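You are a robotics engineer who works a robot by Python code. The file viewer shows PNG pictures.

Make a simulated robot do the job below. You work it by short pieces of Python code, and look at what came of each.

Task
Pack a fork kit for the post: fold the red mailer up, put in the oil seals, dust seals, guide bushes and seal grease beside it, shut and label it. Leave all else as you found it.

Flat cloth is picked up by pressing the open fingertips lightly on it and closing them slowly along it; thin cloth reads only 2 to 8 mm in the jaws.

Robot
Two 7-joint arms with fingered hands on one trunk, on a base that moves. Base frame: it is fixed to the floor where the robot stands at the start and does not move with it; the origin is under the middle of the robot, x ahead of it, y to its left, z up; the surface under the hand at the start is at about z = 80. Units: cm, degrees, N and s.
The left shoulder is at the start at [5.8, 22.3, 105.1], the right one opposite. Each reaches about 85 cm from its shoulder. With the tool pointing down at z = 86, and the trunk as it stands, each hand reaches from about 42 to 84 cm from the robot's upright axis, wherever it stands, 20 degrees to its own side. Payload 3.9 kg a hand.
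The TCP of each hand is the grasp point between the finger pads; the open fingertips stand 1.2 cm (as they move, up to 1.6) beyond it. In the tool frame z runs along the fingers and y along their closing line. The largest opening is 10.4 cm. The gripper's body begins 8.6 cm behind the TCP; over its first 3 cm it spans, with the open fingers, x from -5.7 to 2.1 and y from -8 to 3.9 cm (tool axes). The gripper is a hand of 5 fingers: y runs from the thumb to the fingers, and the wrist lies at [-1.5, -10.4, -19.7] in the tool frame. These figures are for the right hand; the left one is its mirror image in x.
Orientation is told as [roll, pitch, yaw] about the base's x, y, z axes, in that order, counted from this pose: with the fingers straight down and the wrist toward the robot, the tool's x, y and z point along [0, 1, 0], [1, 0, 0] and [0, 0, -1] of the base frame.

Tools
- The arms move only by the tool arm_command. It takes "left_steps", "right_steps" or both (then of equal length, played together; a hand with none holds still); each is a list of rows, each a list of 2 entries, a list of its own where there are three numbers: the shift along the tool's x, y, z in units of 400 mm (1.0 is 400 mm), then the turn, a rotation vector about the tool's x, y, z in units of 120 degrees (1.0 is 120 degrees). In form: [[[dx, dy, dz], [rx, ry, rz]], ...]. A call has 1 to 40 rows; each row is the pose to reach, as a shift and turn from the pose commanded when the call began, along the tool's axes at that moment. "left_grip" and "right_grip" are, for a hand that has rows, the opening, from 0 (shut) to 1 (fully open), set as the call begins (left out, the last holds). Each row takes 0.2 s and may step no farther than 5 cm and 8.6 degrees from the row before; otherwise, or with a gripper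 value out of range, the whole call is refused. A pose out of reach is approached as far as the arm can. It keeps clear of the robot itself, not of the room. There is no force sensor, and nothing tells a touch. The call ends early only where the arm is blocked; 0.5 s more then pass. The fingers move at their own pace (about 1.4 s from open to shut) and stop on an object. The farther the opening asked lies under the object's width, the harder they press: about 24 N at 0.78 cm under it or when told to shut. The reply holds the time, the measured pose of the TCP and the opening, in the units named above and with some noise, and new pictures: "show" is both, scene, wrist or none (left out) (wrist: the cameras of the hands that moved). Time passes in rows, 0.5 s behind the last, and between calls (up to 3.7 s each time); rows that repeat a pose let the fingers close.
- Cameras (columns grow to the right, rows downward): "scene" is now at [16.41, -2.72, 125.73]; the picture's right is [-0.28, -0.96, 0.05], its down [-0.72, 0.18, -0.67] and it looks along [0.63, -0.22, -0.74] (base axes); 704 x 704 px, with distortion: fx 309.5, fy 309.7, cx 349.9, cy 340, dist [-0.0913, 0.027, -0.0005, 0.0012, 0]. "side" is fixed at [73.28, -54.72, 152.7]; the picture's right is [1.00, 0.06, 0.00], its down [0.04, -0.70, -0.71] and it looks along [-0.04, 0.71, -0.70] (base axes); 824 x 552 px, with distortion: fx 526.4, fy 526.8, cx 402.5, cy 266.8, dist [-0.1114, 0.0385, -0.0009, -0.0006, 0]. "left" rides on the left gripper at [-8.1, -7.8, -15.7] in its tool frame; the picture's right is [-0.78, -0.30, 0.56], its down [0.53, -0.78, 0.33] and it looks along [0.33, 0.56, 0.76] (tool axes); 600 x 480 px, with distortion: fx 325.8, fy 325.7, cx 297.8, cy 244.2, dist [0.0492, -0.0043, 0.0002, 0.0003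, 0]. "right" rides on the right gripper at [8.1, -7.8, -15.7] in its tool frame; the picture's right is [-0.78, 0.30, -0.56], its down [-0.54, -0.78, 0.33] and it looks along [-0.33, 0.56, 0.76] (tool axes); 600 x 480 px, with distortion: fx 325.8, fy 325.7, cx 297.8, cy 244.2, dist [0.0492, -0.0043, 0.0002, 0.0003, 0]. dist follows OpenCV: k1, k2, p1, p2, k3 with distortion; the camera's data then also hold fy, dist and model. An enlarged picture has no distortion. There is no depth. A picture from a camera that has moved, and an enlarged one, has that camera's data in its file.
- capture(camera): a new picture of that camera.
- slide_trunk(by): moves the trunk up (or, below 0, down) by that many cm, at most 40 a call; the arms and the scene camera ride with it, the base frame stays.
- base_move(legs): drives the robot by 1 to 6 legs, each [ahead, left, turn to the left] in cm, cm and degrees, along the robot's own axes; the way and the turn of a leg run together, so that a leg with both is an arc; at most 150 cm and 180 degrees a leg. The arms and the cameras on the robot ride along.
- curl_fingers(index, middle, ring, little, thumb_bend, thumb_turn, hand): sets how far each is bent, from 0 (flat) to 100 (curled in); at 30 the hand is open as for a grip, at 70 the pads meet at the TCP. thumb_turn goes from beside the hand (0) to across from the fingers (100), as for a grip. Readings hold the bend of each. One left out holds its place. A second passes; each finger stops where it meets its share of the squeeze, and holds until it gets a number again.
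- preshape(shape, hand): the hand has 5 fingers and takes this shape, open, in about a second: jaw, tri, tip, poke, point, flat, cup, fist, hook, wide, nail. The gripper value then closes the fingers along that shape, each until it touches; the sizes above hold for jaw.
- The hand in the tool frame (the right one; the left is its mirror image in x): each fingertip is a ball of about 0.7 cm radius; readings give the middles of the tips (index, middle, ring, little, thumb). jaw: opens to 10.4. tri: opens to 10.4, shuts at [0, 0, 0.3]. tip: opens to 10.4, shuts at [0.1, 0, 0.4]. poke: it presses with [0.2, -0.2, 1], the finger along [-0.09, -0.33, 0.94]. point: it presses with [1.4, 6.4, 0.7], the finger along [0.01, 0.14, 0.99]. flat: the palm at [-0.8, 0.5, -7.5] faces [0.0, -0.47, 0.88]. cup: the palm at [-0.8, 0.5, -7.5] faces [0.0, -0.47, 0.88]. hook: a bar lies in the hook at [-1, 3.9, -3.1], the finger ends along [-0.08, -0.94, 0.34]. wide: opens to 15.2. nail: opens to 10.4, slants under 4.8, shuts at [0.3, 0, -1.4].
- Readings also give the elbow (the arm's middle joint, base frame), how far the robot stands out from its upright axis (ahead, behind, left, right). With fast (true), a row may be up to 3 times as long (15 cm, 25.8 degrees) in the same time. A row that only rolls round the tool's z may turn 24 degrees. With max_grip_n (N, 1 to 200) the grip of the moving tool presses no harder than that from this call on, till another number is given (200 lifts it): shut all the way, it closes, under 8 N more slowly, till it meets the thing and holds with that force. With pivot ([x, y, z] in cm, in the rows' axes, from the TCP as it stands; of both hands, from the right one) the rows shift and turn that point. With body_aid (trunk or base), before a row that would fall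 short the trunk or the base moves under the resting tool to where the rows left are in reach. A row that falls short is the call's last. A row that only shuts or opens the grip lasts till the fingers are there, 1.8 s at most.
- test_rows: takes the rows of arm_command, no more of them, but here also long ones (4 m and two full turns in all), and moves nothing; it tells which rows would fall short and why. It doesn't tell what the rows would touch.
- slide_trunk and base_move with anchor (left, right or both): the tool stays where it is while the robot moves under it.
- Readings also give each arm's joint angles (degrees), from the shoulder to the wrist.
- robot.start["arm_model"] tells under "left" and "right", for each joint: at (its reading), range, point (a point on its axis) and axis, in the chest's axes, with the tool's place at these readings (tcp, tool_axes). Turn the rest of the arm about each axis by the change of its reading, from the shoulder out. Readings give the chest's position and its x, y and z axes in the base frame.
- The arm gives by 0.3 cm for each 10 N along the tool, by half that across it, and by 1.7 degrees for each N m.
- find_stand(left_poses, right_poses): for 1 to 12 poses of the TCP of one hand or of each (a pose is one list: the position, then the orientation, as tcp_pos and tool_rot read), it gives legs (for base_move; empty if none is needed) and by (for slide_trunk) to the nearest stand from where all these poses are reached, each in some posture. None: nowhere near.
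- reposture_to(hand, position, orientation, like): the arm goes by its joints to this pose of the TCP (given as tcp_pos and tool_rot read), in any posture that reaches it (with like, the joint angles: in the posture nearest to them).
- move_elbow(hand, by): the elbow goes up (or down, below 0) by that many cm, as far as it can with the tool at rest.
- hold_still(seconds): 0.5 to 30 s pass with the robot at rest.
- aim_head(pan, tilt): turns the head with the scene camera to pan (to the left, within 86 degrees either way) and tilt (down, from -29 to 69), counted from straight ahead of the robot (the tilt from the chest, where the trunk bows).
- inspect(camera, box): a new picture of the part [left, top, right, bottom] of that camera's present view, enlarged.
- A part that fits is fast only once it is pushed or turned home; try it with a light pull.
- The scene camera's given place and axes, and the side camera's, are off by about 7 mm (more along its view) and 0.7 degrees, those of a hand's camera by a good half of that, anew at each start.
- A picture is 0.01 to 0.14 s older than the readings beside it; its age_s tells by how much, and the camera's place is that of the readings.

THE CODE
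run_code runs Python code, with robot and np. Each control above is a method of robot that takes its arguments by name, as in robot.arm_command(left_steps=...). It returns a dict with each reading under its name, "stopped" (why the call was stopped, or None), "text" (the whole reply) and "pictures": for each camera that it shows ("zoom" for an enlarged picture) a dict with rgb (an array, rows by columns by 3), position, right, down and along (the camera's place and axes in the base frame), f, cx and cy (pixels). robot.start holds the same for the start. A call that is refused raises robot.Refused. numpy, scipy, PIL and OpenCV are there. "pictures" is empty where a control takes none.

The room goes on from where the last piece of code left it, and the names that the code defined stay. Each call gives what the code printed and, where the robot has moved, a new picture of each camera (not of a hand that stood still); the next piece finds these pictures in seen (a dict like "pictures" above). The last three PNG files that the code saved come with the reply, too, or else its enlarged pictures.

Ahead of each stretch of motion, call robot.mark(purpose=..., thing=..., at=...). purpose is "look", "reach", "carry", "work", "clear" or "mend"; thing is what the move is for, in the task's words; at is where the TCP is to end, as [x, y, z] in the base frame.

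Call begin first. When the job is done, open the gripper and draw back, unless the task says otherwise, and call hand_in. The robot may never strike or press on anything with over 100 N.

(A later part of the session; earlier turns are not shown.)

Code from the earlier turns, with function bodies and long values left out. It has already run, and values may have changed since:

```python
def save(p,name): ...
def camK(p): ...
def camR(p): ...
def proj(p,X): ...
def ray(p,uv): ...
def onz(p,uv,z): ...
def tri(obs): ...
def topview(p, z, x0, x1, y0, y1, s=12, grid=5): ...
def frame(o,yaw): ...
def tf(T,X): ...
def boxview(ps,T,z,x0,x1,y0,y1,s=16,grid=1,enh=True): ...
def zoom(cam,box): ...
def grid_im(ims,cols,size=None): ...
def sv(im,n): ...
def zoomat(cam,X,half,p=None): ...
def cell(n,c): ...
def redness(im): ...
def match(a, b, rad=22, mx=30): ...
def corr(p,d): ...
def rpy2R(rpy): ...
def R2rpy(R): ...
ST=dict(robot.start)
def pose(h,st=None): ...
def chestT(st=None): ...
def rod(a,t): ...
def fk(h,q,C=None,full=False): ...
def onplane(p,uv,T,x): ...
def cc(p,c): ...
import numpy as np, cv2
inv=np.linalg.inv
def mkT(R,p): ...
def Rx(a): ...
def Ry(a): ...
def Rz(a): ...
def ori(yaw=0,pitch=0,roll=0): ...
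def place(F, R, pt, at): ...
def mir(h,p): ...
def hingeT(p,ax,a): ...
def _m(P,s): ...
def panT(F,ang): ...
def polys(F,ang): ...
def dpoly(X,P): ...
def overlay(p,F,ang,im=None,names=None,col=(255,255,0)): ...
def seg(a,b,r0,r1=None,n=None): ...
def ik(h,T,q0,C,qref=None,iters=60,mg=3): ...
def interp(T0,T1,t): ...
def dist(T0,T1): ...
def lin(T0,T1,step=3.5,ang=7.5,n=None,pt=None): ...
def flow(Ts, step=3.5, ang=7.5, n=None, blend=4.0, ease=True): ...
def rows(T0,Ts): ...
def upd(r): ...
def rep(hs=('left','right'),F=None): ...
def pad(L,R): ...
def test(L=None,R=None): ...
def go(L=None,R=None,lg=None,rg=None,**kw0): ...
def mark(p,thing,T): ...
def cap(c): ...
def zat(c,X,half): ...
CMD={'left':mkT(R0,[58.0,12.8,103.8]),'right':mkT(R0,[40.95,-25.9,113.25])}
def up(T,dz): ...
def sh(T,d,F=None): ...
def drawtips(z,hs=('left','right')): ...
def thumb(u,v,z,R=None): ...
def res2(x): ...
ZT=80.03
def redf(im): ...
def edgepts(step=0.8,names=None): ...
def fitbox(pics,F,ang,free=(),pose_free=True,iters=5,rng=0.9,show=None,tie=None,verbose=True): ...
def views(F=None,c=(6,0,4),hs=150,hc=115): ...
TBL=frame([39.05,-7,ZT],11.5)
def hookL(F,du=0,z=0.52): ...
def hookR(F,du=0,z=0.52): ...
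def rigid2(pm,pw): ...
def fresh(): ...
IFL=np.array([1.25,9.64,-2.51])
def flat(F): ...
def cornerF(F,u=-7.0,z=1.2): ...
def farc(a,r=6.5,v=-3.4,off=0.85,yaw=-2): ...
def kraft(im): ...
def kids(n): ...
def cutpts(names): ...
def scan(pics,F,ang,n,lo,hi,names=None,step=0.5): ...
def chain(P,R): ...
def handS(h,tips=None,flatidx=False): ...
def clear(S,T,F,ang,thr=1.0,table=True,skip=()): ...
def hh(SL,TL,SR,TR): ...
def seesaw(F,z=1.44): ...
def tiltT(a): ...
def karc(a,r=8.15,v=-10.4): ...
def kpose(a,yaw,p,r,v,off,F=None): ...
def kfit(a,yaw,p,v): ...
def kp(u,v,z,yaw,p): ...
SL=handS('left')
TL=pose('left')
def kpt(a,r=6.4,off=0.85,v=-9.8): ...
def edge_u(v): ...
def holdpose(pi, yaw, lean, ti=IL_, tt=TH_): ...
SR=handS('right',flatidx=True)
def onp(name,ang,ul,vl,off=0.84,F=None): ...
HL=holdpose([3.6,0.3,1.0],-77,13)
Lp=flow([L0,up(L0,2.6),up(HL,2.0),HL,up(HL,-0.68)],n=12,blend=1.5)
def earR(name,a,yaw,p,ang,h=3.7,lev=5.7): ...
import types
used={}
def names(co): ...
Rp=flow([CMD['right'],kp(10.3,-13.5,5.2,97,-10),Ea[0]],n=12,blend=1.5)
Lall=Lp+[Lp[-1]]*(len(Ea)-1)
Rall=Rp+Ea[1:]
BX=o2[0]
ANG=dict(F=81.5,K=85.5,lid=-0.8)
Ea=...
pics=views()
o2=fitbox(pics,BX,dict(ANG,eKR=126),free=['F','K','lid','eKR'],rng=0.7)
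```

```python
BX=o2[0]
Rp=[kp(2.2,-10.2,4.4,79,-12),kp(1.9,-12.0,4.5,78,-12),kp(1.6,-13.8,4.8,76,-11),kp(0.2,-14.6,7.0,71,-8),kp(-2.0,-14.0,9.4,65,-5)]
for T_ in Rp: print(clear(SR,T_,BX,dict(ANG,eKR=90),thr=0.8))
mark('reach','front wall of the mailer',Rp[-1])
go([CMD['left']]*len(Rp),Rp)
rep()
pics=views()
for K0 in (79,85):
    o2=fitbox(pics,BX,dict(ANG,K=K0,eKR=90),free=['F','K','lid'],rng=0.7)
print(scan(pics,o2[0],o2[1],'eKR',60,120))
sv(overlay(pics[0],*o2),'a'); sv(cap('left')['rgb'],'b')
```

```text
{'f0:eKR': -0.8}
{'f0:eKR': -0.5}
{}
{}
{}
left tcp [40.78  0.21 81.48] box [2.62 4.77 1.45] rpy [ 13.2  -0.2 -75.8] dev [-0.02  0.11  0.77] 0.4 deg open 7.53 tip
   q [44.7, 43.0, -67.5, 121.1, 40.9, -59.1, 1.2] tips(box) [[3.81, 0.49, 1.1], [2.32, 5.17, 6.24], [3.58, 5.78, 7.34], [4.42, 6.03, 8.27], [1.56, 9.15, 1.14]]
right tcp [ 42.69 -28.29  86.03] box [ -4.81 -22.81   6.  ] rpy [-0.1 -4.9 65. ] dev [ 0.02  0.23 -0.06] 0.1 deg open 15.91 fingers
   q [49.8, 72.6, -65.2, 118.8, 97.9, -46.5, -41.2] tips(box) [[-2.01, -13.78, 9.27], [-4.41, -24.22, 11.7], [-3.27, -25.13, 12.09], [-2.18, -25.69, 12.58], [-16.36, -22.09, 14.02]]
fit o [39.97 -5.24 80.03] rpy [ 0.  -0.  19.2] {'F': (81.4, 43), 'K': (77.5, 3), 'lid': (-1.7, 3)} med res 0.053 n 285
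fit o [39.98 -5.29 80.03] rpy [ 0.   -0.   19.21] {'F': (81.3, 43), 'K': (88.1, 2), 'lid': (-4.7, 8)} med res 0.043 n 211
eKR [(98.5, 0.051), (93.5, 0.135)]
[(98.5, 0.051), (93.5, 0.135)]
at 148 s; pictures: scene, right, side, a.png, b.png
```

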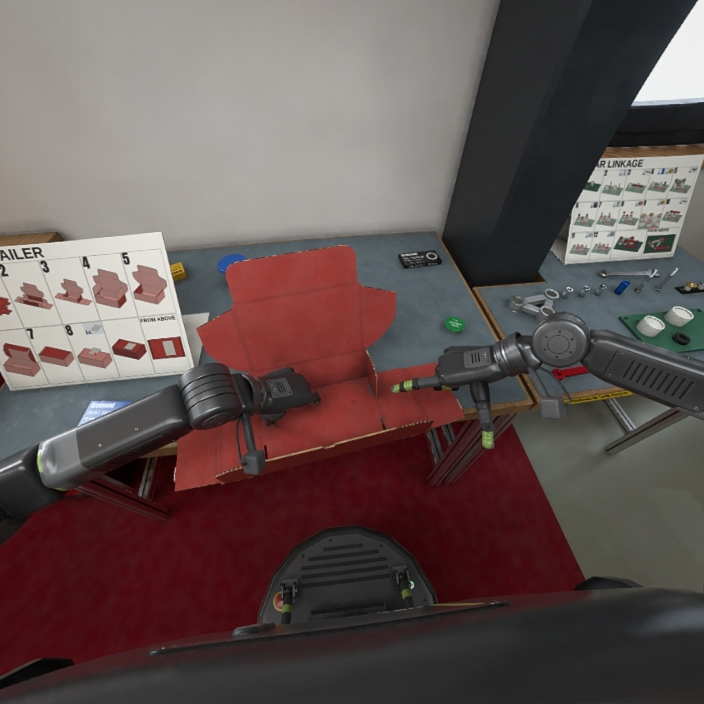

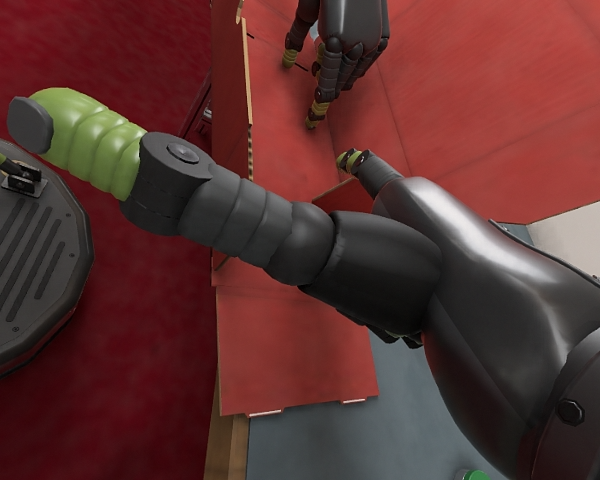

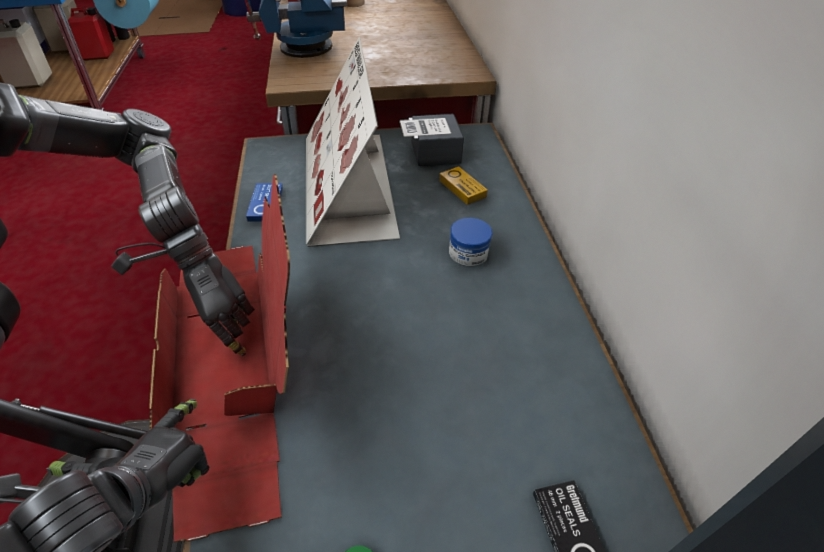

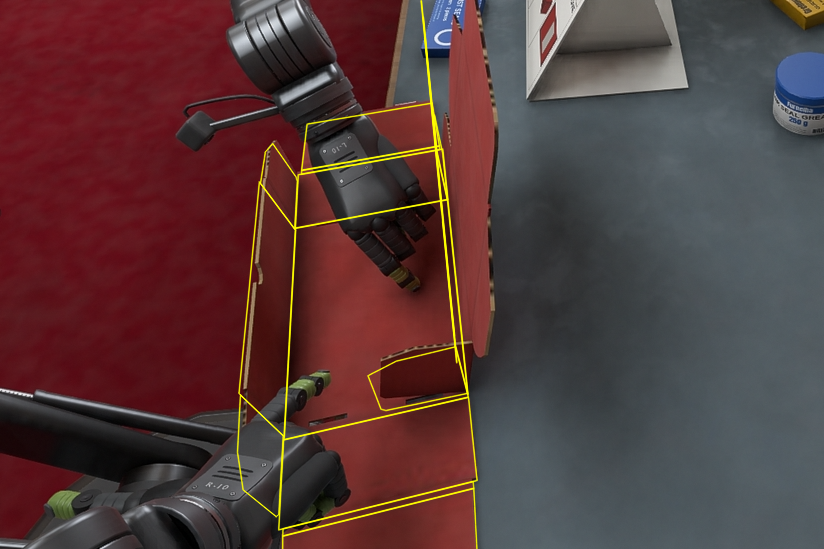

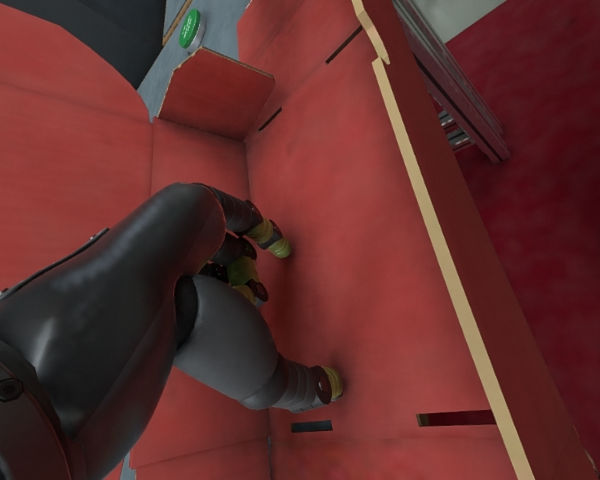

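```python
BX=frame([39.98,-5.26,ZT],19.2); ANG=dict(F=81.4,K=77,lid=-1,eKR=97)
def fp(a,v,yaw,p,r=6.2): return kp(*onp('F',dict(F=a),-(7.69+r),v,off=0.74),yaw,p)
Ef0=earR('eFR',-12,62,-6,dict(ANG,F=88))[0]
key=[CMD['right'],kp(-7.0,-12.0,9.8,58,-4),kp(-10.6,-10.4,9.0,52,-4),fp(72,-10,50,-4)]
Rp=flow(key,n=5,blend=1.5)+[fp(84,-10,50,-4),fp(93,-10,50,-4),fp(93,-10,50,-4),fp(84,-10.5,52,-4),kp(-10.0,-14.0,5.0,57,-5),Ef0]
q=np.array(ST['right_joint angles']); C=chestT()
for T_ in Rp:
    q,e=ik('right',T_,q,C)[:2]
    print(np.round(tf(inv(BX)@T_,IFL[None])[0],1),clear(SR,T_,BX,ANG,thr=0.8),hh(SL,HL,SR,T_),np.round(q),round(float(e),2))
for a,yaw,p in [(0,62,-6),(30,66,-6),(60,72,-7),(90,80,-8),(110,84,-9),(126,88,-10)]:
    T_,A=earR('eFR',a,yaw,p,dict(ANG,F=88))
    q,e=ik('right',T_,q,C)[:2]
    print(a,np.round(tf(inv(BX)@T_,IFL[None])[0],1),clear(SR,T_,BX,A,thr=1.2),hh(SL,HL,SR,T_),np.round(q),round(float(e),2))
r=test([CMD['left']]*len(Rp),Rp)
```

```text
[ -3.8 -13.2   9.5] {} 12.9 [ 49.  76. -66. 124.  95. -44. -36.] 0.0
[ -6.4 -12.2   9.7] {} 13.0 [ 46.  80. -67. 132.  86. -40. -24.] 0.0
[ -9.  -11.1   9.4] {} 13.4 [ 42.  84. -68. 140.  71. -36. -10.] 0.0
[-10.5 -10.2   7.3] {} 13.8 [ 35.  83. -69. 141.  58. -32.   1.] 0.69
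[-10.4 -10.    5.8] {} 13.8 [ 32.  81. -69. 141.  49. -32.   7.] 0.26
[ -9.2 -10.    6.2] {'f0:F': -0.3, 'f0:eFR': 0.4} 12.9 [ 33.  80. -68. 141.  51. -34.   7.] 0.0
[ -8.2 -10.    6.4] {'f0:F': -0.9, 'f0:eFR': -0.0} 12.3 [ 35.  79. -67. 139.  53. -35.   5.] 0.0
[ -8.2 -10.    6.4] {'f0:F': -0.9, 'f0:eFR': -0.0} 12.3 [ 35.  79. -67. 139.  53. -35.   5.] 0.0
[ -9.2 -10.5   6.2] {'f0:F': -0.3, 'f0:eFR': 0.1} 13.3 [ 35.  81. -68. 139.  58. -33.  -0.] 0.0
[-10. -14.   5.] {'f0:eFR': 0.7} 16.7 [ 34.  85. -68. 132.  82. -27. -30.] 0.0
[ -9.9 -17.1   3.8] {'f0:eFR': 0.7} 19.4 [ 32.  85. -66. 123. 106. -30. -58.] 0.0
0 [ -8.7 -17.4   3.8] {'f0:eFR': -0.0} 19.1 [ 33.  84. -65. 121. 106. -32. -58.] 0.0
30 [ -5.7 -17.1   3.9] {'f0:eFR': 0.0} 17.4 [ 37.  77. -63. 114. 107. -40. -60.] 0.0
60 [ -3.3 -15.3   4. ] {'f0:eFR': 0.0} 14.9 [ 41.  69. -62. 107. 107. -49. -64.] 0.0
90 [ -2.1 -12.6   4. ] {'f0:eFR': 0.1} 11.9 [ 44.  60. -62. 101. 107. -57. -68.] 0.0
110 [ -2.2 -10.6   4. ] {'f0:eFR': 0.1} 10.1 [ 45.  56. -61.  99. 107. -59. -70.] 0.0
126 [-2.7 -9.1  4. ] {'f0:eFR': 0.1} 8.9 [ 45.  53. -61.  98. 107. -62. -72.] 0.0
every row is in reach
left fingertips at the last pose, as now bent (base frame): [[43.3, -3.4, 80.4], [40.4, 0.4, 85.5], [41.4, 1.4, 86.7], [42.1, 2.0, 87.6], [38.4, 4.0, 80.5]]
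right fingertips at the last pose, as now bent (base frame): [[36.4, -24.7, 83.8], [36.9, -35.4, 86.0], [38.3, -35.9, 86.5], [39.4, -36.1, 86.9], [24.8, -36.8, 88.3]]
at 148 s; pictures: scene, side
```

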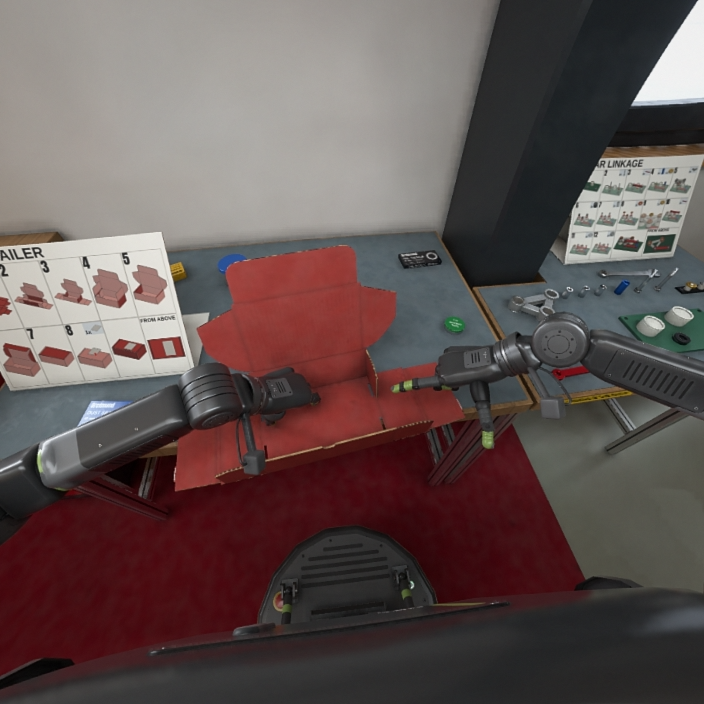

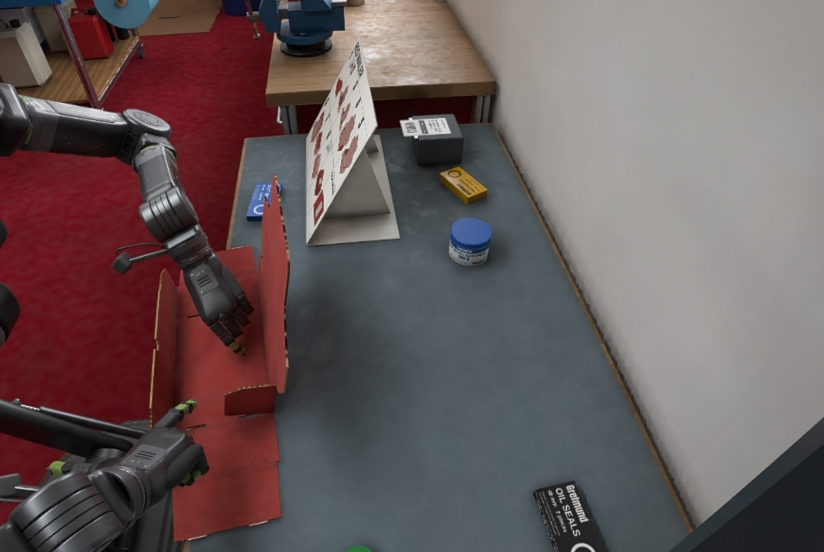

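```python
Ef0=earR('eFR',-12,66,-6,dict(ANG,F=88))[0]
key=[CMD['right'],kp(-7.0,-12.0,9.8,64,-4),kp(-10.6,-10.2,9.0,64,-4),fp(73,-9.8,64,-4)]
Rp=flow(key,n=5,blend=1.5)+[fp(85,-9.8,64,-4),fp(93,-9.8,64,-4),fp(93,-9.8,64,-4),fp(84,-10.5,64,-4),kp(-10.0,-14.0,5.0,65,-5),Ef0]
for T_ in Rp: print(clear(SR,T_,BX,ANG,thr=0.8))
mark('work','front wall of the mailer',Rp[-4])
go([CMD['left']]*len(Rp),Rp)
rep()
pics=views()
for F0 in (82,90):
    o2=fitbox(pics,BX,dict(ANG,F=F0),free=['F','K','lid'],rng=0.7)
print(scan(pics,o2[0],o2[1],'eKR',60,120))
sv(overlay(pics[0],*o2),'a'); sv(cap('left')['rgb'],'b')
```

```text
{}
{}
{}
{'f0:F': 0.8}
{'f2:eFR': 0.7, 'f3:eFR': 0.5}
{'f0:F': -0.4, 'f0:eFR': 0.2, 'f1:eFR': 0.6, 'f2:eFR': -0.3}
{'f0:F': -0.8, 'f0:eFR': -0.0, 'f1:eFR': -0.2, 'f2:eFR': -0.4}
{'f0:F': -0.8, 'f0:eFR': -0.0, 'f1:eFR': -0.2, 'f2:eFR': -0.4}
{'f0:F': -0.3, 'f0:eFR': -0.1, 'f1:eFR': 0.8, 'f2:eFR': 0.1}
{'f0:eFR': 0.7}
{'f0:eFR': 0.7}
left tcp [40.75  0.17 81.49] box [2.51 4.87 1.46] rpy [ 13.2  -0.2 -76.1] dev [-0.06  0.08  0.78] 0.4 deg open 7.55 tip
   q [44.3, 43.0, -67.6, 120.7, 40.7, -58.3, 1.0] tips(box) [[3.68, 0.63, 0.96], [2.22, 5.27, 6.25], [3.49, 5.88, 7.35], [4.32, 6.12, 8.28], [1.48, 9.25, 1.15]]
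right tcp [ 36.67 -34.31  80.42] box [-12.68 -26.35   0.39] rpy [ 0.1 -6.  66. ] dev [-0.18 -0.18  0.13] 0.1 deg open 15.9 fingers
   q [38.6, 83.6, -71.8, 120.0, 109.5, -33.3, -64.7] tips(box) [[-10.05, -17.33, 3.84], [-12.28, -27.86, 6.06], [-11.13, -28.76, 6.44], [-10.03, -29.3, 6.93], [-24.28, -25.98, 8.36]]
fit o [39.96 -5.26 80.03] rpy [ 0.   -0.   19.21] {'F': (88.6, 37), 'K': (77.5, 3), 'lid': (-1.7, 3)} med res 0.052 n 270
fit o [39.96 -5.26 80.03] rpy [ 0.   -0.   19.21] {'F': (88.6, 37), 'K': (77.5, 3), 'lid': (-1.7, 3)} med res 0.052 n 270
eKR [(93.5, 0.094), (92.0, 0.268)]
[(93.5, 0.094), (92.0, 0.268)]
at 150 s; pictures: scene, right, side, a.png, b.png
```

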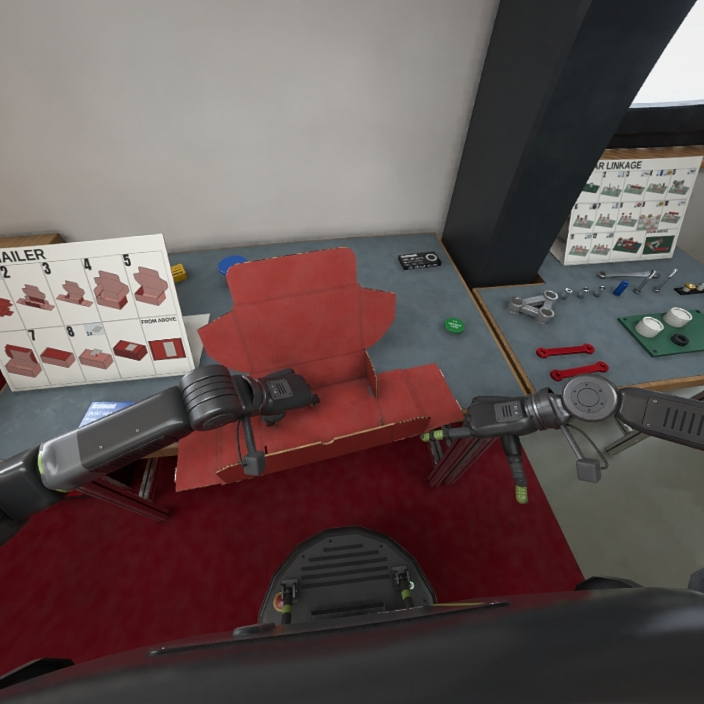

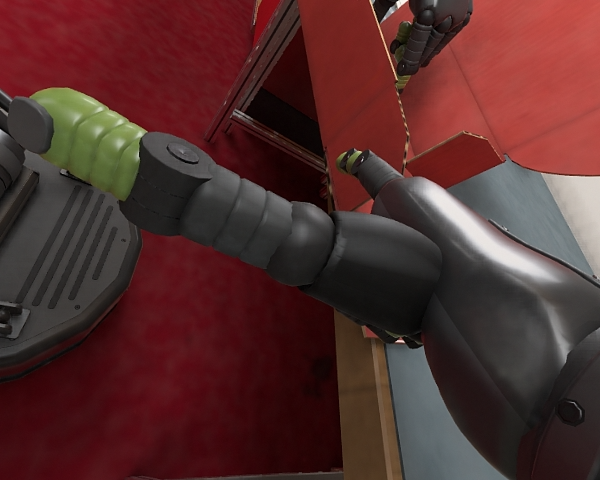

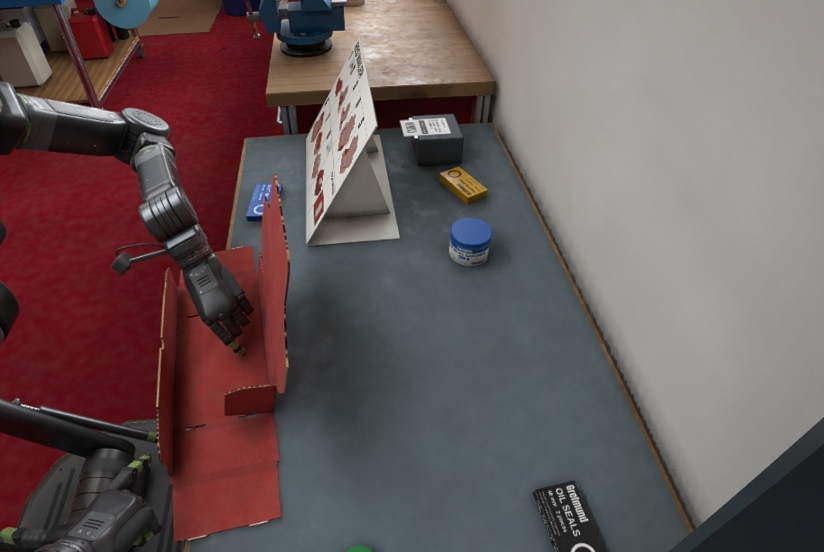

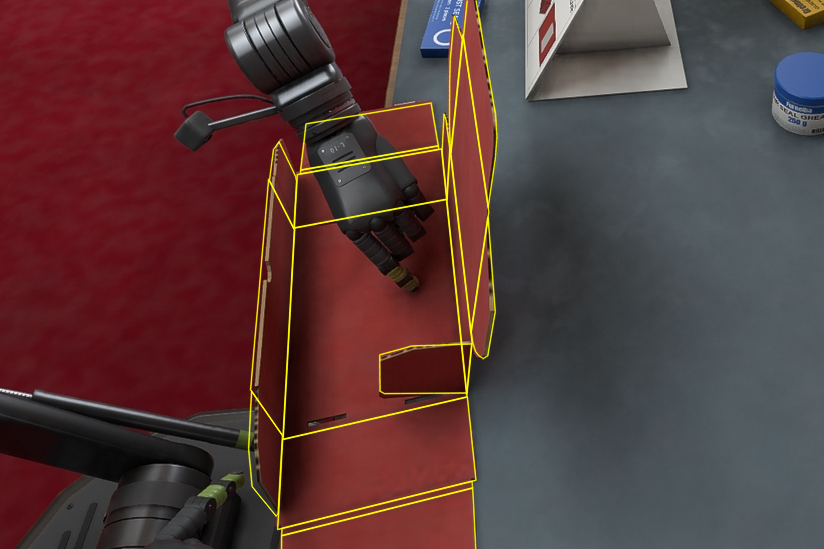

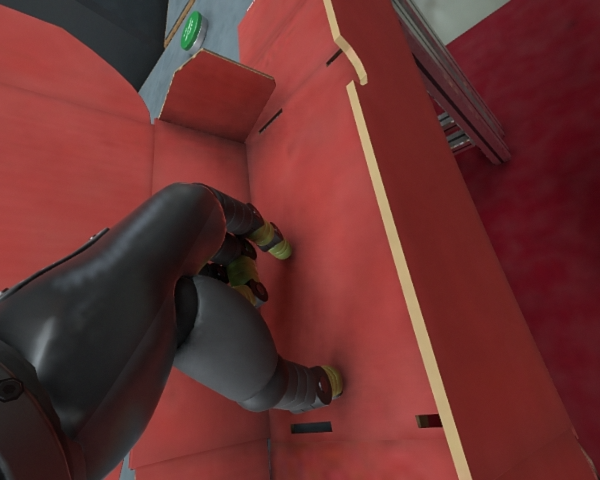

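```python
BX=o2[0]; ANG.update(F=88.6,K=77.5,lid=-1.7,eKR=95)
Ea=[earR('eFR',a,y,p,ANG,h=h)[0] for a,y,p,h in [(8,66,-6,3.6),(28,67,-6,3.4),(48,70,-6,3.3),(67,74,-6,3.1),(85,78,-6,3.0),(100,82,-6,2.8),(112,85,-6,2.7),(121,87,-6,2.6),(125,88,-6,2.5)]]
for T_ in Ea: print(clear(SR,T_,BX,ANG,thr=0.8,skip=('eFR',)))
mark('work','right front ear of the mailer',Ea[-1])
go([CMD['left']]*len(Ea),Ea)
rep()
pics=views()
o2=fitbox(pics,BX,dict(ANG,eFR=125),free=['F','K','lid'],rng=0.7)
print(scan(pics,o2[0],o2[1],'eFR',100,150))
sv(overlay(pics[0],*o2),'a'); sv(cap('left')['rgb'],'b')
```

```text
{}
{}
{}
{}
{}
{}
{}
{}
{}
left tcp [40.84  0.24 81.41] box [2.64 4.9  1.38] rpy [ 13.3   -0.   -75.91] dev [0.04 0.12 0.7 ] 0.3 deg open 7.78 tip
   q [44.6, 43.0, -67.5, 121.1, 40.8, -59.1, 1.2] tips(box) [[3.72, 0.39, 1.0], [2.34, 5.28, 6.17], [3.6, 5.89, 7.28], [4.44, 6.13, 8.2], [1.59, 9.28, 1.08]]
right tcp [ 44.43 -23.35  79.24] box [ -1.74 -18.55  -0.79] rpy [-0.1  -6.3  88.19] dev [-0.07 -0.   -0.04] 0.4 deg open 15.69 fingers
   q [52.5, 53.9, -71.4, 98.1, 106.6, -58.0, -70.6] tips(box) [[-3.21, -9.1, 2.9], [-0.74, -19.7, 4.61], [0.59, -20.23, 5.26], [1.81, -20.32, 5.75], [-12.64, -22.64, 7.12]]
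fit o [41.78 -5.87 80.03] rpy [ 0.   -0.   23.92] {'F': (80.7, 6), 'K': (74.3, 0), 'lid': (9.0, 1)} med res 0.060 n 45
eFR [(144.0, 0.069), (150.0, 0.048)]
[(144.0, 0.069), (150.0, 0.048)]
at 154 s; pictures: scene, right, side, a.png, b.png
```

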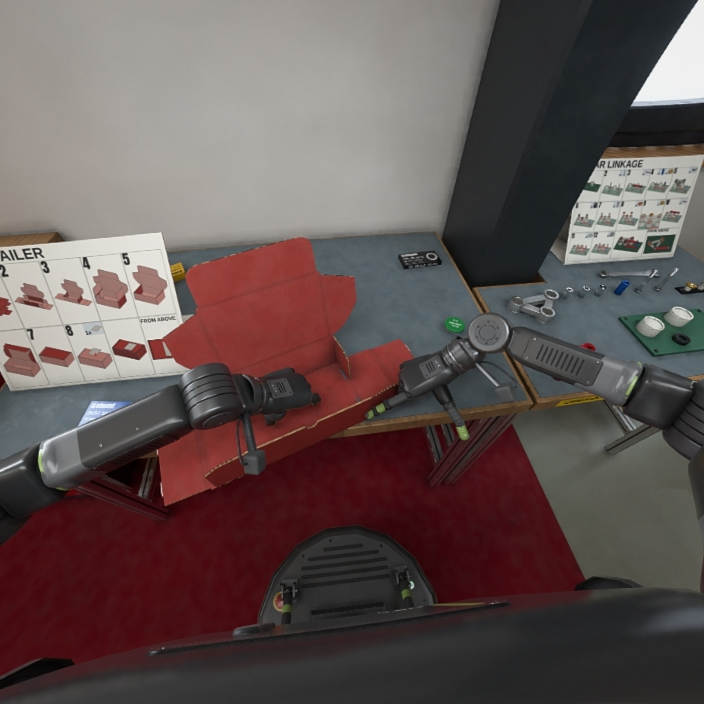

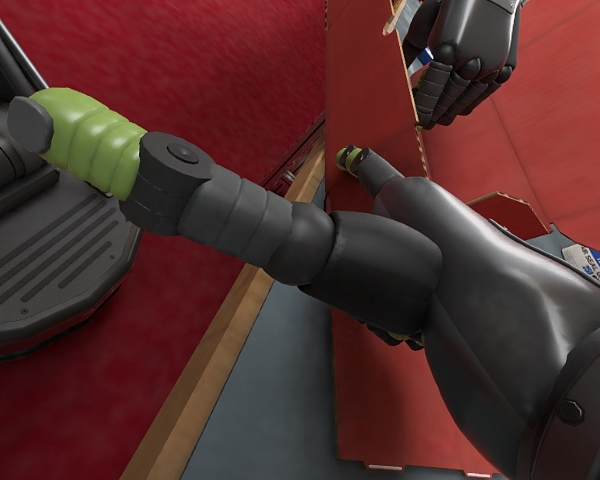

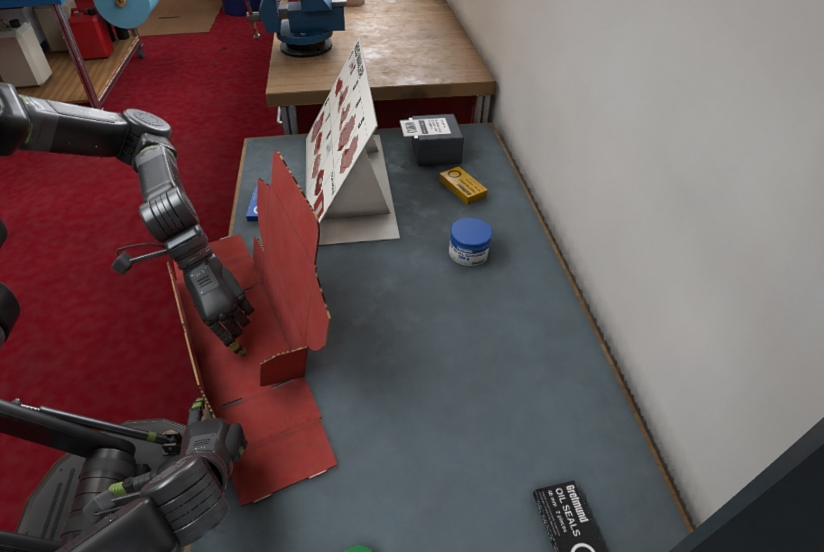

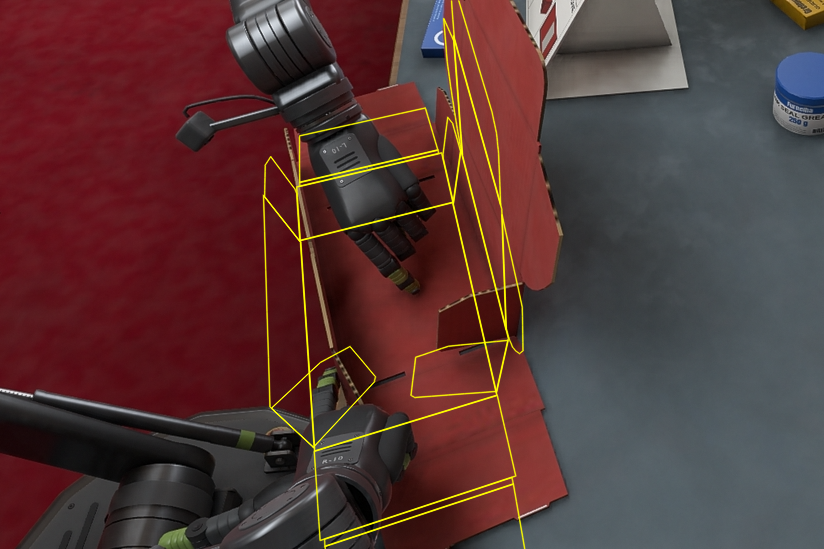

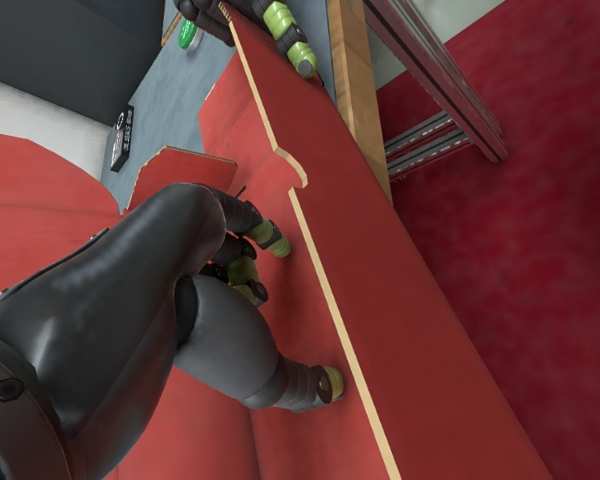

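```python
best=[]
for o,hd in [((42.3,-2.3),35),((42.0,-1.5),36),((42.5,-2),34)]:
    F0=frame([*o,ZT],hd)
    pics=views(F0) if not best else pics
    best.append(fitbox(pics,F0,dict(F=90,K=77.5,lid=-1.7,eKR=95,eFR=0),free=['F'],rng=1.3))
o2=fitbox(pics,best[0][0],best[0][1],free=['F','K','lid'],rng=0.6)
sv(overlay(pics[0],*o2),'a'); sv(overlay(pics[1],*o2),'b')
z=zat('right',tf(o2[0],np.array([[-7.7,-14,1.5]]))[0],110); sv(z['rgb'],'c')
```

```text
fit o [42.01 -0.92 80.03] rpy [ 0.   -0.   30.63] {'F': (89.3, 31)} med res 0.061 n 221
fit o [42.01 -0.92 80.03] rpy [ 0.   -0.   30.63] {'F': (89.3, 31)} med res 0.060 n 221
fit o [41.9  -0.72 80.03] rpy [-0.   -0.   30.64] {'F': (89.2, 31)} med res 0.061 n 225
fit o [41.99 -0.81 80.03] rpy [ 0.   -0.   30.61] {'F': (89.0, 31), 'K': (78.6, 2), 'lid': (-1.9, 2)} med res 0.047 n 234
at 154 s; pictures: a.png, b.png, c.png
```

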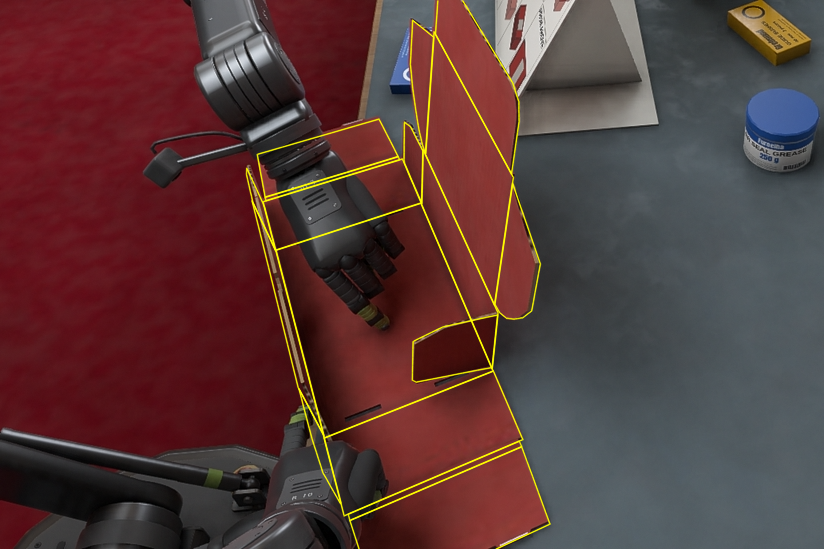

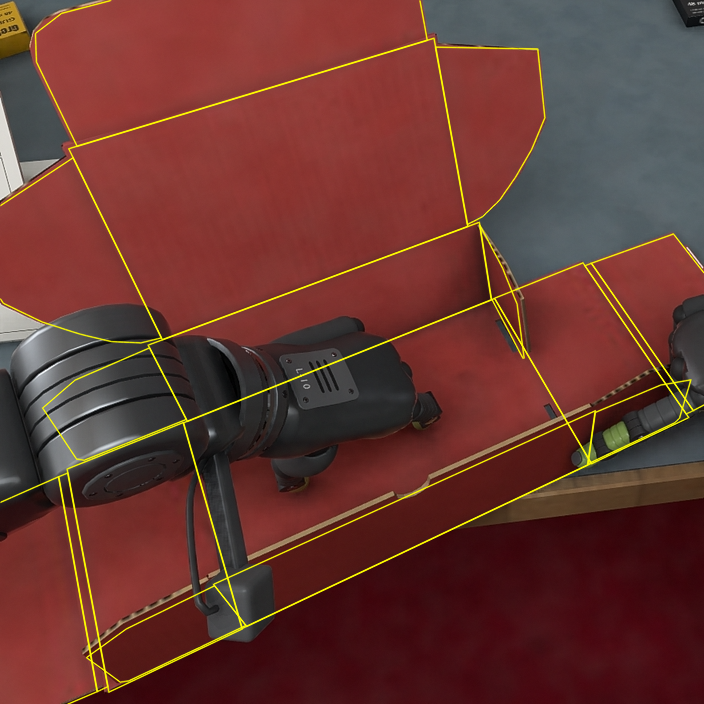

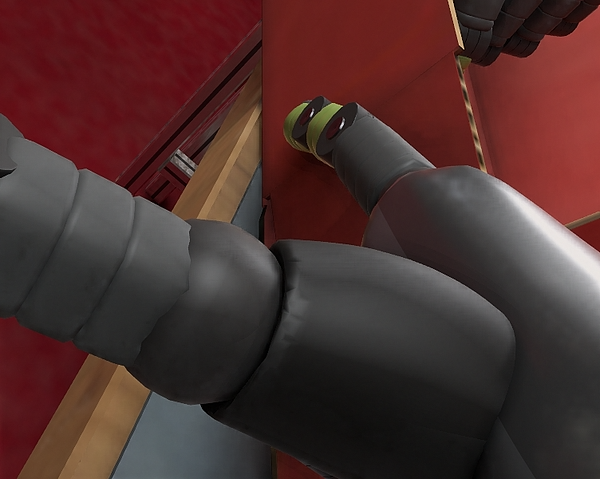

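```python
BX=o2[0]; ANG.update(F=89.5,K=78,lid=-1.8,eFR=10)
rep()
TLm=pose('left'); tipsL=np.array(ST['left_fingertips'])
piv=tf(TLm,tipsL[[4]])[0]
print('pivot',piv,tf(inv(TBL),piv[None]))
BN=hingeT(piv,[0,0,1],-16.5)@BX
print(np.round(inv(TBL)@BN,2))
# left: index up, thumb stays with a light press
d=tf(TLm,tipsL[[0]])[0]-piv; ax=np.cross(d,[0,0,1]); ax/=np.linalg.norm(ax)
Lt=hingeT(piv-[0,0,0.72],ax,6.5)@CMD['left']; Lt=up(Lt,0.36)
print(np.round(tf(inv(BX)@Lt,tipsL[[0,4]]),2))
SL=handS('left')
print(clear(SL,up(Lt,0.36),BX,ANG,thr=2,table=False,skip=('base',)),clear(SL,up(Lt,0.36),BN,ANG,thr=2,table=False,skip=('base',)))
k=[CMD['right'],kp(-9.1,-21.1,3.3,80,-6),kp(-4.6,-21.1,3.4,88,-6),kp(-4.6,-16.9,3.4,93,-6)]
Rp=flow(k,n=7,blend=1.3)
kc=kp(-7.6,-16.9,3.4,95,-6)
Rq=[kp(-6.6,-16.9,3.4,94,-6)]+[hingeT(piv,[0,0,1],-a)@kc for a in (2.5,7,11.5,15,16.5)]
q=np.array(ST['right_joint angles']); C=chestT()
for T_ in Rp+Rq:
    q,e=ik('right',T_,q,C)[:2]
    print(np.round(tf(inv(BX)@T_,IFL[None])[0],1),clear(SR,T_,BX,ANG,thr=0.8) if any(T_ is a for a in Rp) else '',np.round(q),round(float(e),2))
print(clear(SR,Rq[-1],BN,dict(ANG,eFR=-5),thr=1.5))
```

```text
left tcp [40.84  0.24 81.41] box [-0.45  1.49  1.38] rpy [ 13.3   -0.   -87.31] dev [0.07 0.11 0.7 ] 0.3 deg open 7.78 tip
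   q [44.6, 43.0, -67.5, 121.1, 40.8, -59.1, 1.2] tips(box) [[-0.28, -3.15, 1.0], [-0.67, 1.92, 6.17], [0.69, 2.26, 7.28], [1.55, 2.33, 8.2], [-0.61, 5.98, 1.08]]
right tcp [ 44.43 -23.35  79.24] box [ -9.38 -20.64  -0.79] rpy [-0.1  -6.3  76.79] dev [-0.07  0.01 -0.04] 0.4 deg open 15.69 fingers
   q [52.5, 53.9, -71.4, 98.1, 106.6, -58.0, -70.6] tips(box) [[-8.96, -11.09, 2.9], [-8.63, -21.97, 4.61], [-7.43, -22.75, 5.26], [-6.25, -23.08, 5.75], [-20.88, -22.49, 7.12]]
pivot [38.41  4.03 81.11] [[ 1.57 10.93  1.08]]
[[ 1.   -0.05 -0.    2.46]
 [ 0.05  1.   -0.    4.99]
 [ 0.    0.    1.    0.  ]
 [ 0.    0.    0.    1.  ]]
[[-0.35 -3.21  1.7 ]
 [-0.68  5.88  0.76]]
{} {}
[ -8.5 -13.2   2.9] {'f0:eFR': 0.1} [ 52.  55. -69.  96. 108. -61. -74.] 0.0
[ -8.7 -16.3   3. ] {} [ 52.  56. -67.  91. 111. -65. -79.] 0.0
[ -9.  -19.5   3.2] {} [ 52.  56. -65.  86. 113. -70. -85.] 0.0
[ -7.5 -21.1   3.3] {} [ 55.  51. -64.  78. 113. -76. -90.] 0.0
[ -5.1 -21.    3.4] {} [ 59.  44. -66.  67. 112. -82. -95.] 0.0
[ -4.6 -18.3   3.4] {} [ 61.  41. -68.  67. 112. -82. -95.] 0.0
[ -4.6 -16.9   3.4] {} [ 61.  40. -70.  68. 112. -82. -95.] 0.0
[ -6.6 -16.9   3.4]  [ 60.  43. -70.  73. 112. -81. -94.] 0.0
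[ -8.6 -16.6   3.4]  [ 58.  47. -70.  79. 112. -78. -91.] 0.0
[-10.3 -15.9   3.4]  [ 55.  52. -69.  88. 112. -73. -86.] 0.0
[-12.  -15.    3.4]  [ 51.  58. -68.  96. 111. -67. -81.] 0.0
[-13.3 -14.3   3.4]  [ 48.  61. -67. 102. 110. -62. -77.] 0.0
[-13.8 -14.    3.4]  [ 46.  63. -66. 104. 109. -60. -75.] 0.0
{'f0:eFR': -0.2}
at 154 s; pictures: none, as the robot has not moved
```

```python
Rall=Rp+Rq
Lall=[CMD['left']]*3+[interp(CMD['left'],Lt,0.5)]+[Lt]*(len(Rall)-4)
mark('mend','red mailer: swing it back square to the table edge',Rall[-1])
go(Lall,Rall)
rep()
pics=views(BN)
o2=fitbox(pics,BN,dict(ANG,eFR=-3),free=['F'],rng=1.5)
o2=fitbox(pics,o2[0],o2[1],free=['F','K','lid'],rng=0.7)
sv(overlay(pics[0],*o2),'a'); sv(overlay(pics[1],*o2),'b')
print(np.round(inv(TBL)@o2[0],2))
```

```text
left tcp [40.75  0.08 82.02] box [-0.61  1.39  1.99] rpy [ 13.1   -6.1  -87.51] dev [-0.09 -0.05  0.43] 0.4 deg open 7.68 tip
   q [41.4, 46.2, -65.7, 122.5, 40.0, -51.3, 1.0] tips(box) [[-0.34, -2.94, 1.98], [-0.83, 2.33, 6.71], [0.52, 2.79, 7.77], [1.39, 2.95, 8.69], [-0.63, 6.06, 1.18]]
right tcp [ 41.35 -28.15  80.  ] box [-14.47 -23.21  -0.03] rpy [ 0.   -6.2  78.59] dev [-0.03  0.15  0.07] 0.2 deg open 15.97 fingers
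   q [48.6, 63.1, -69.3, 104.7, 109.6, -58.8, -75.4] tips(box) [[-13.72, -13.84, 3.43], [-13.72, -24.77, 5.62], [-12.35, -25.27, 5.97], [-11.26, -25.53, 6.51], [-25.89, -25.4, 7.91]]
fit o [39.57 -1.74 80.03] rpy [ 0.   -0.   16.41] {'F': (88.8, 23)} med res 0.056 n 194
fit o [39.53 -1.59 80.03] rpy [ 0.   -0.   16.45] {'F': (88.2, 20), 'K': (79.6, 5), 'lid': (-1.6, 10)} med res 0.060 n 267
[[ 1.   -0.09 -0.    1.55]
 [ 0.09  1.   -0.    5.21]
 [ 0.    0.    1.    0.  ]
 [ 0.    0.    0.    1.  ]]
at 158 s; pictures: scene, right, left, side, a.png, b.png
```

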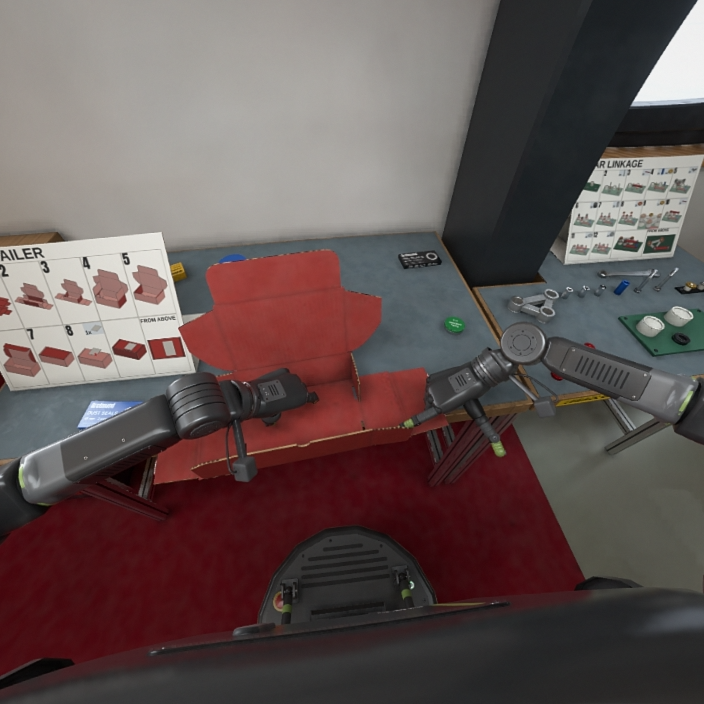

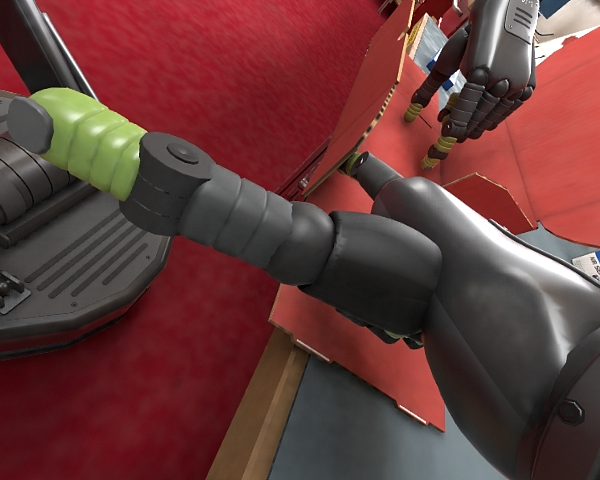

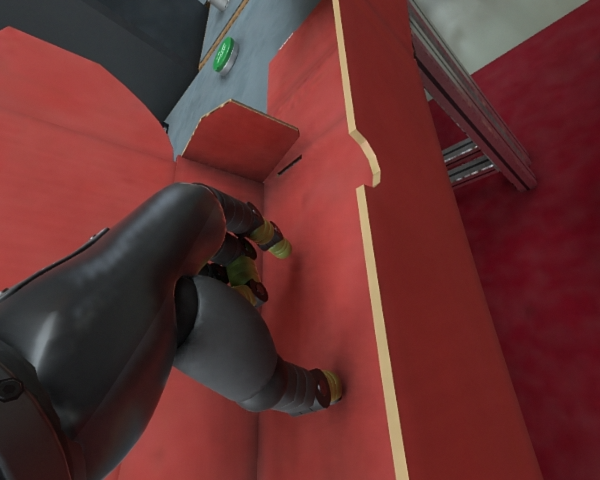

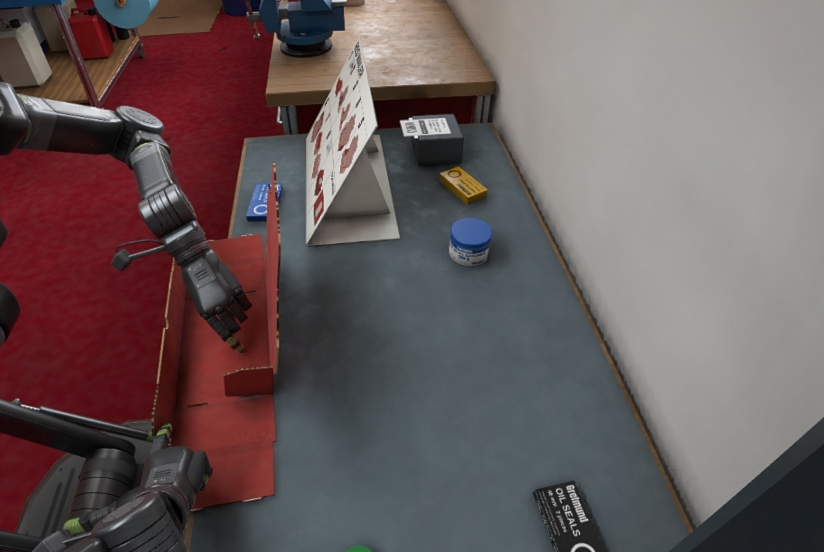

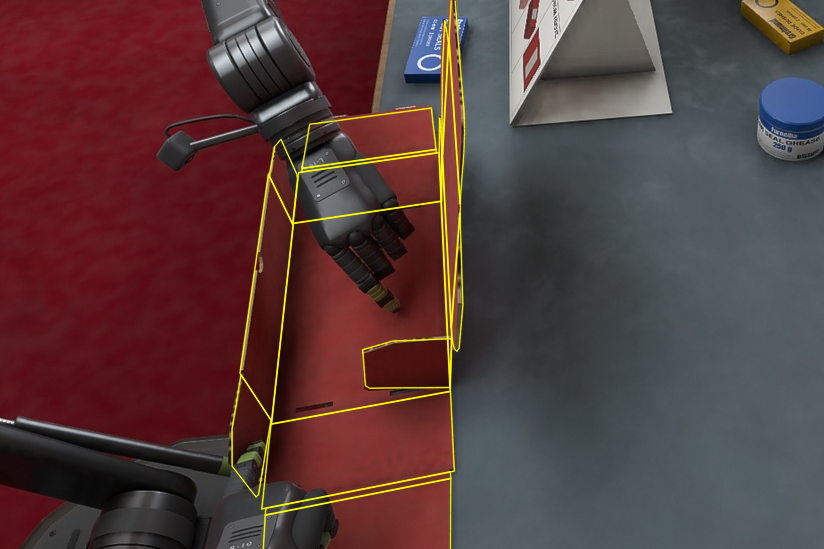

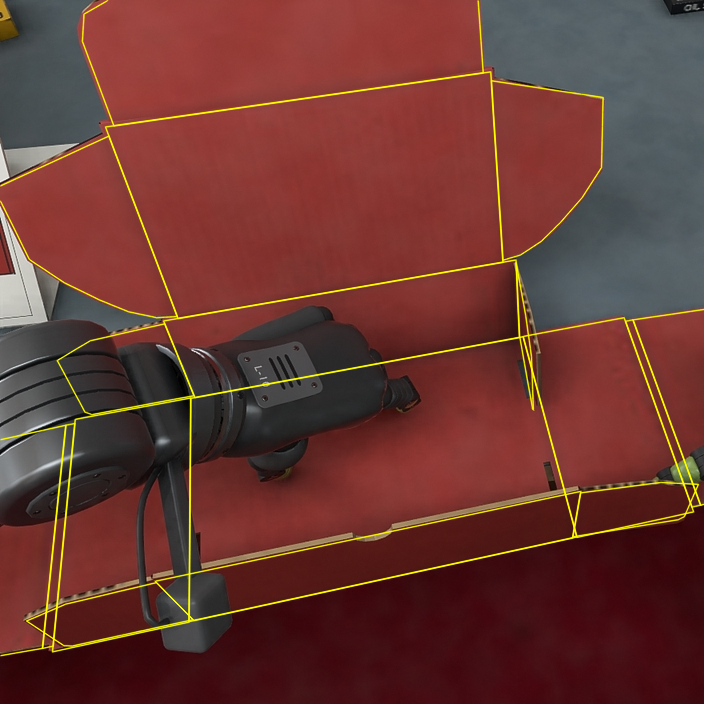

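```python
BX=o2[0]; ANG.update(F=88.3,K=79,lid=-1.6,eFR=0)
print([(v,round(edge_u(v),2)) for v in (-28,-18,-10,0,5,10,18,28)])
tipsL=np.array(ST['left_fingertips']); IL_=np.array([0,4.5,0.4]); TH_=np.array([0,-4.6,0.3])
HL=holdpose([2.8,-1.2,1.0],-84,13,IL_,TH_)
Lp=flow([CMD['left'],up(CMD['left'],1.1),up(HL,0.9)],n=7,blend=1.0)
Ef0=earR('eFR',-22,68,-6,ANG)[0]
print(np.round(tf(inv(BX)@CMD['right'],IFL[None]),1),np.round(tf(inv(BX)@Ef0,IFL[None]),1))
k=[CMD['right'],kp(-6.6,-21.2,3.5,88,-6),kp(-11.2,-21.0,3.6,76,-6),Ef0]
Rp=flow(k,n=7,blend=1.2)
q=np.array(ST['right_joint angles']); C=chestT()
for TL_,T_ in zip(Lp,Rp):
    q,e=ik('right',T_,q,C)[:2]
    print(np.round(tf(inv(BX)@T_,IFL[None])[0],1),clear(SR,T_,BX,ANG,thr=0.8),np.round(q),round(float(e),2),np.round(tf(inv(BX)@TL_,np.array([IL_,TH_])),1).tolist(),clear(SL,TL_,BX,ANG,thr=1,table=False,skip=('base',)))
mark('reach','right front ear of the mailer; left hand to hold the base',Rp[-1])
go(Lp,Rp)
rep()
pics=views()
o2=fitbox(pics,BX,ANG,free=['F','K','lid'],rng=0.7)
print(scan(pics,o2[0],o2[1],'eFR',-30,30))
sv(overlay(pics[0],*o2),'a')
```

```text
[(-28, np.float64(-3.98)), (-18, np.float64(-3.12)), (-10, np.float64(-2.42)), (0, np.float64(-1.56)), (5, np.float64(-1.12)), (10, np.float64(-0.69)), (18, np.float64(0.0)), (28, np.float64(0.87))]
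[[ -7.4 -16.9   3.4]] [[-10.7 -16.7   3.7]]
[ -7.1 -18.3   3.4] {'f0:eFR': -0.2} [ 47.  65. -67. 104. 111. -59. -77.] 0.0 [[3.1, -3.0, 2.3], [0.5, 5.7, 1.4]] {}
[ -6.8 -20.7   3.5] {} [ 45.  68. -65. 103. 113. -59. -79.] 0.0 [[3.1, -2.7, 2.6], [0.7, 6.1, 1.9]] {}
[ -8.3 -21.1   3.5] {} [ 41.  73. -65. 108. 113. -53. -76.] 0.0 [[3.0, -2.4, 2.5], [1.0, 6.5, 1.9]] {}
[-10.  -21.    3.6] {} [ 37.  78. -65. 114. 113. -46. -73.] 0.0 [[2.9, -2.0, 2.3], [1.2, 6.9, 1.9]] {}
[-11.1 -20.    3.6] {} [ 35.  82. -66. 120. 109. -38. -67.] 0.0 [[2.9, -1.7, 2.1], [1.5, 7.3, 2.0]] {}
[-10.8 -17.7   3.7] {} [ 34.  81. -67. 125.  98. -33. -53.] 0.0 [[2.8, -1.4, 2.0], [1.7, 7.7, 2.0]] {}
[-10.7 -16.7   3.7] {} [ 34.  80. -68. 127.  92. -31. -46.] 0.0 [[2.8, -1.2, 1.9], [1.8, 7.9, 2.0]] {}
left tcp [40.82  2.22 82.3 ] box [2.31 3.29 2.27] rpy [ 12.9   -0.2  -84.05] dev [ 0.06  0.02 -0.02] 0.3 deg open 7.56 tip
   q [49.3, 48.2, -69.0, 119.0, 56.8, -53.0, -16.0] tips(box) [[2.84, -1.0, 1.81], [2.1, 3.73, 7.06], [3.45, 4.15, 8.16], [4.32, 4.27, 9.08], [1.9, 7.78, 1.99]]
right tcp [ 34.34 -30.06  80.38] box [-13.04 -25.84   0.35] rpy [ 0.   -6.1  67.95] dev [ 0.03 -0.02  0.11] 0.1 deg open 15.89 fingers
   q [39.1, 80.8, -74.0, 127.5, 91.2, -29.8, -44.9] tips(box) [[-10.57, -16.72, 3.78], [-12.58, -27.5, 6.01], [-11.33, -28.24, 6.35], [-10.31, -28.71, 6.89], [-24.67, -25.87, 8.3]]
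fit o [39.54 -1.61 80.03] rpy [ 0.   -0.   16.43] {'F': (88.6, 26), 'K': (79.6, 5), 'lid': (-1.5, 8)} med res 0.056 n 260
eFR [(-1.0, 0.166), (0.0, 0.097)]
[(-1.0, 0.166), (0.0, 0.097)]
at 160 s; pictures: scene, right, left, side, a.png
```

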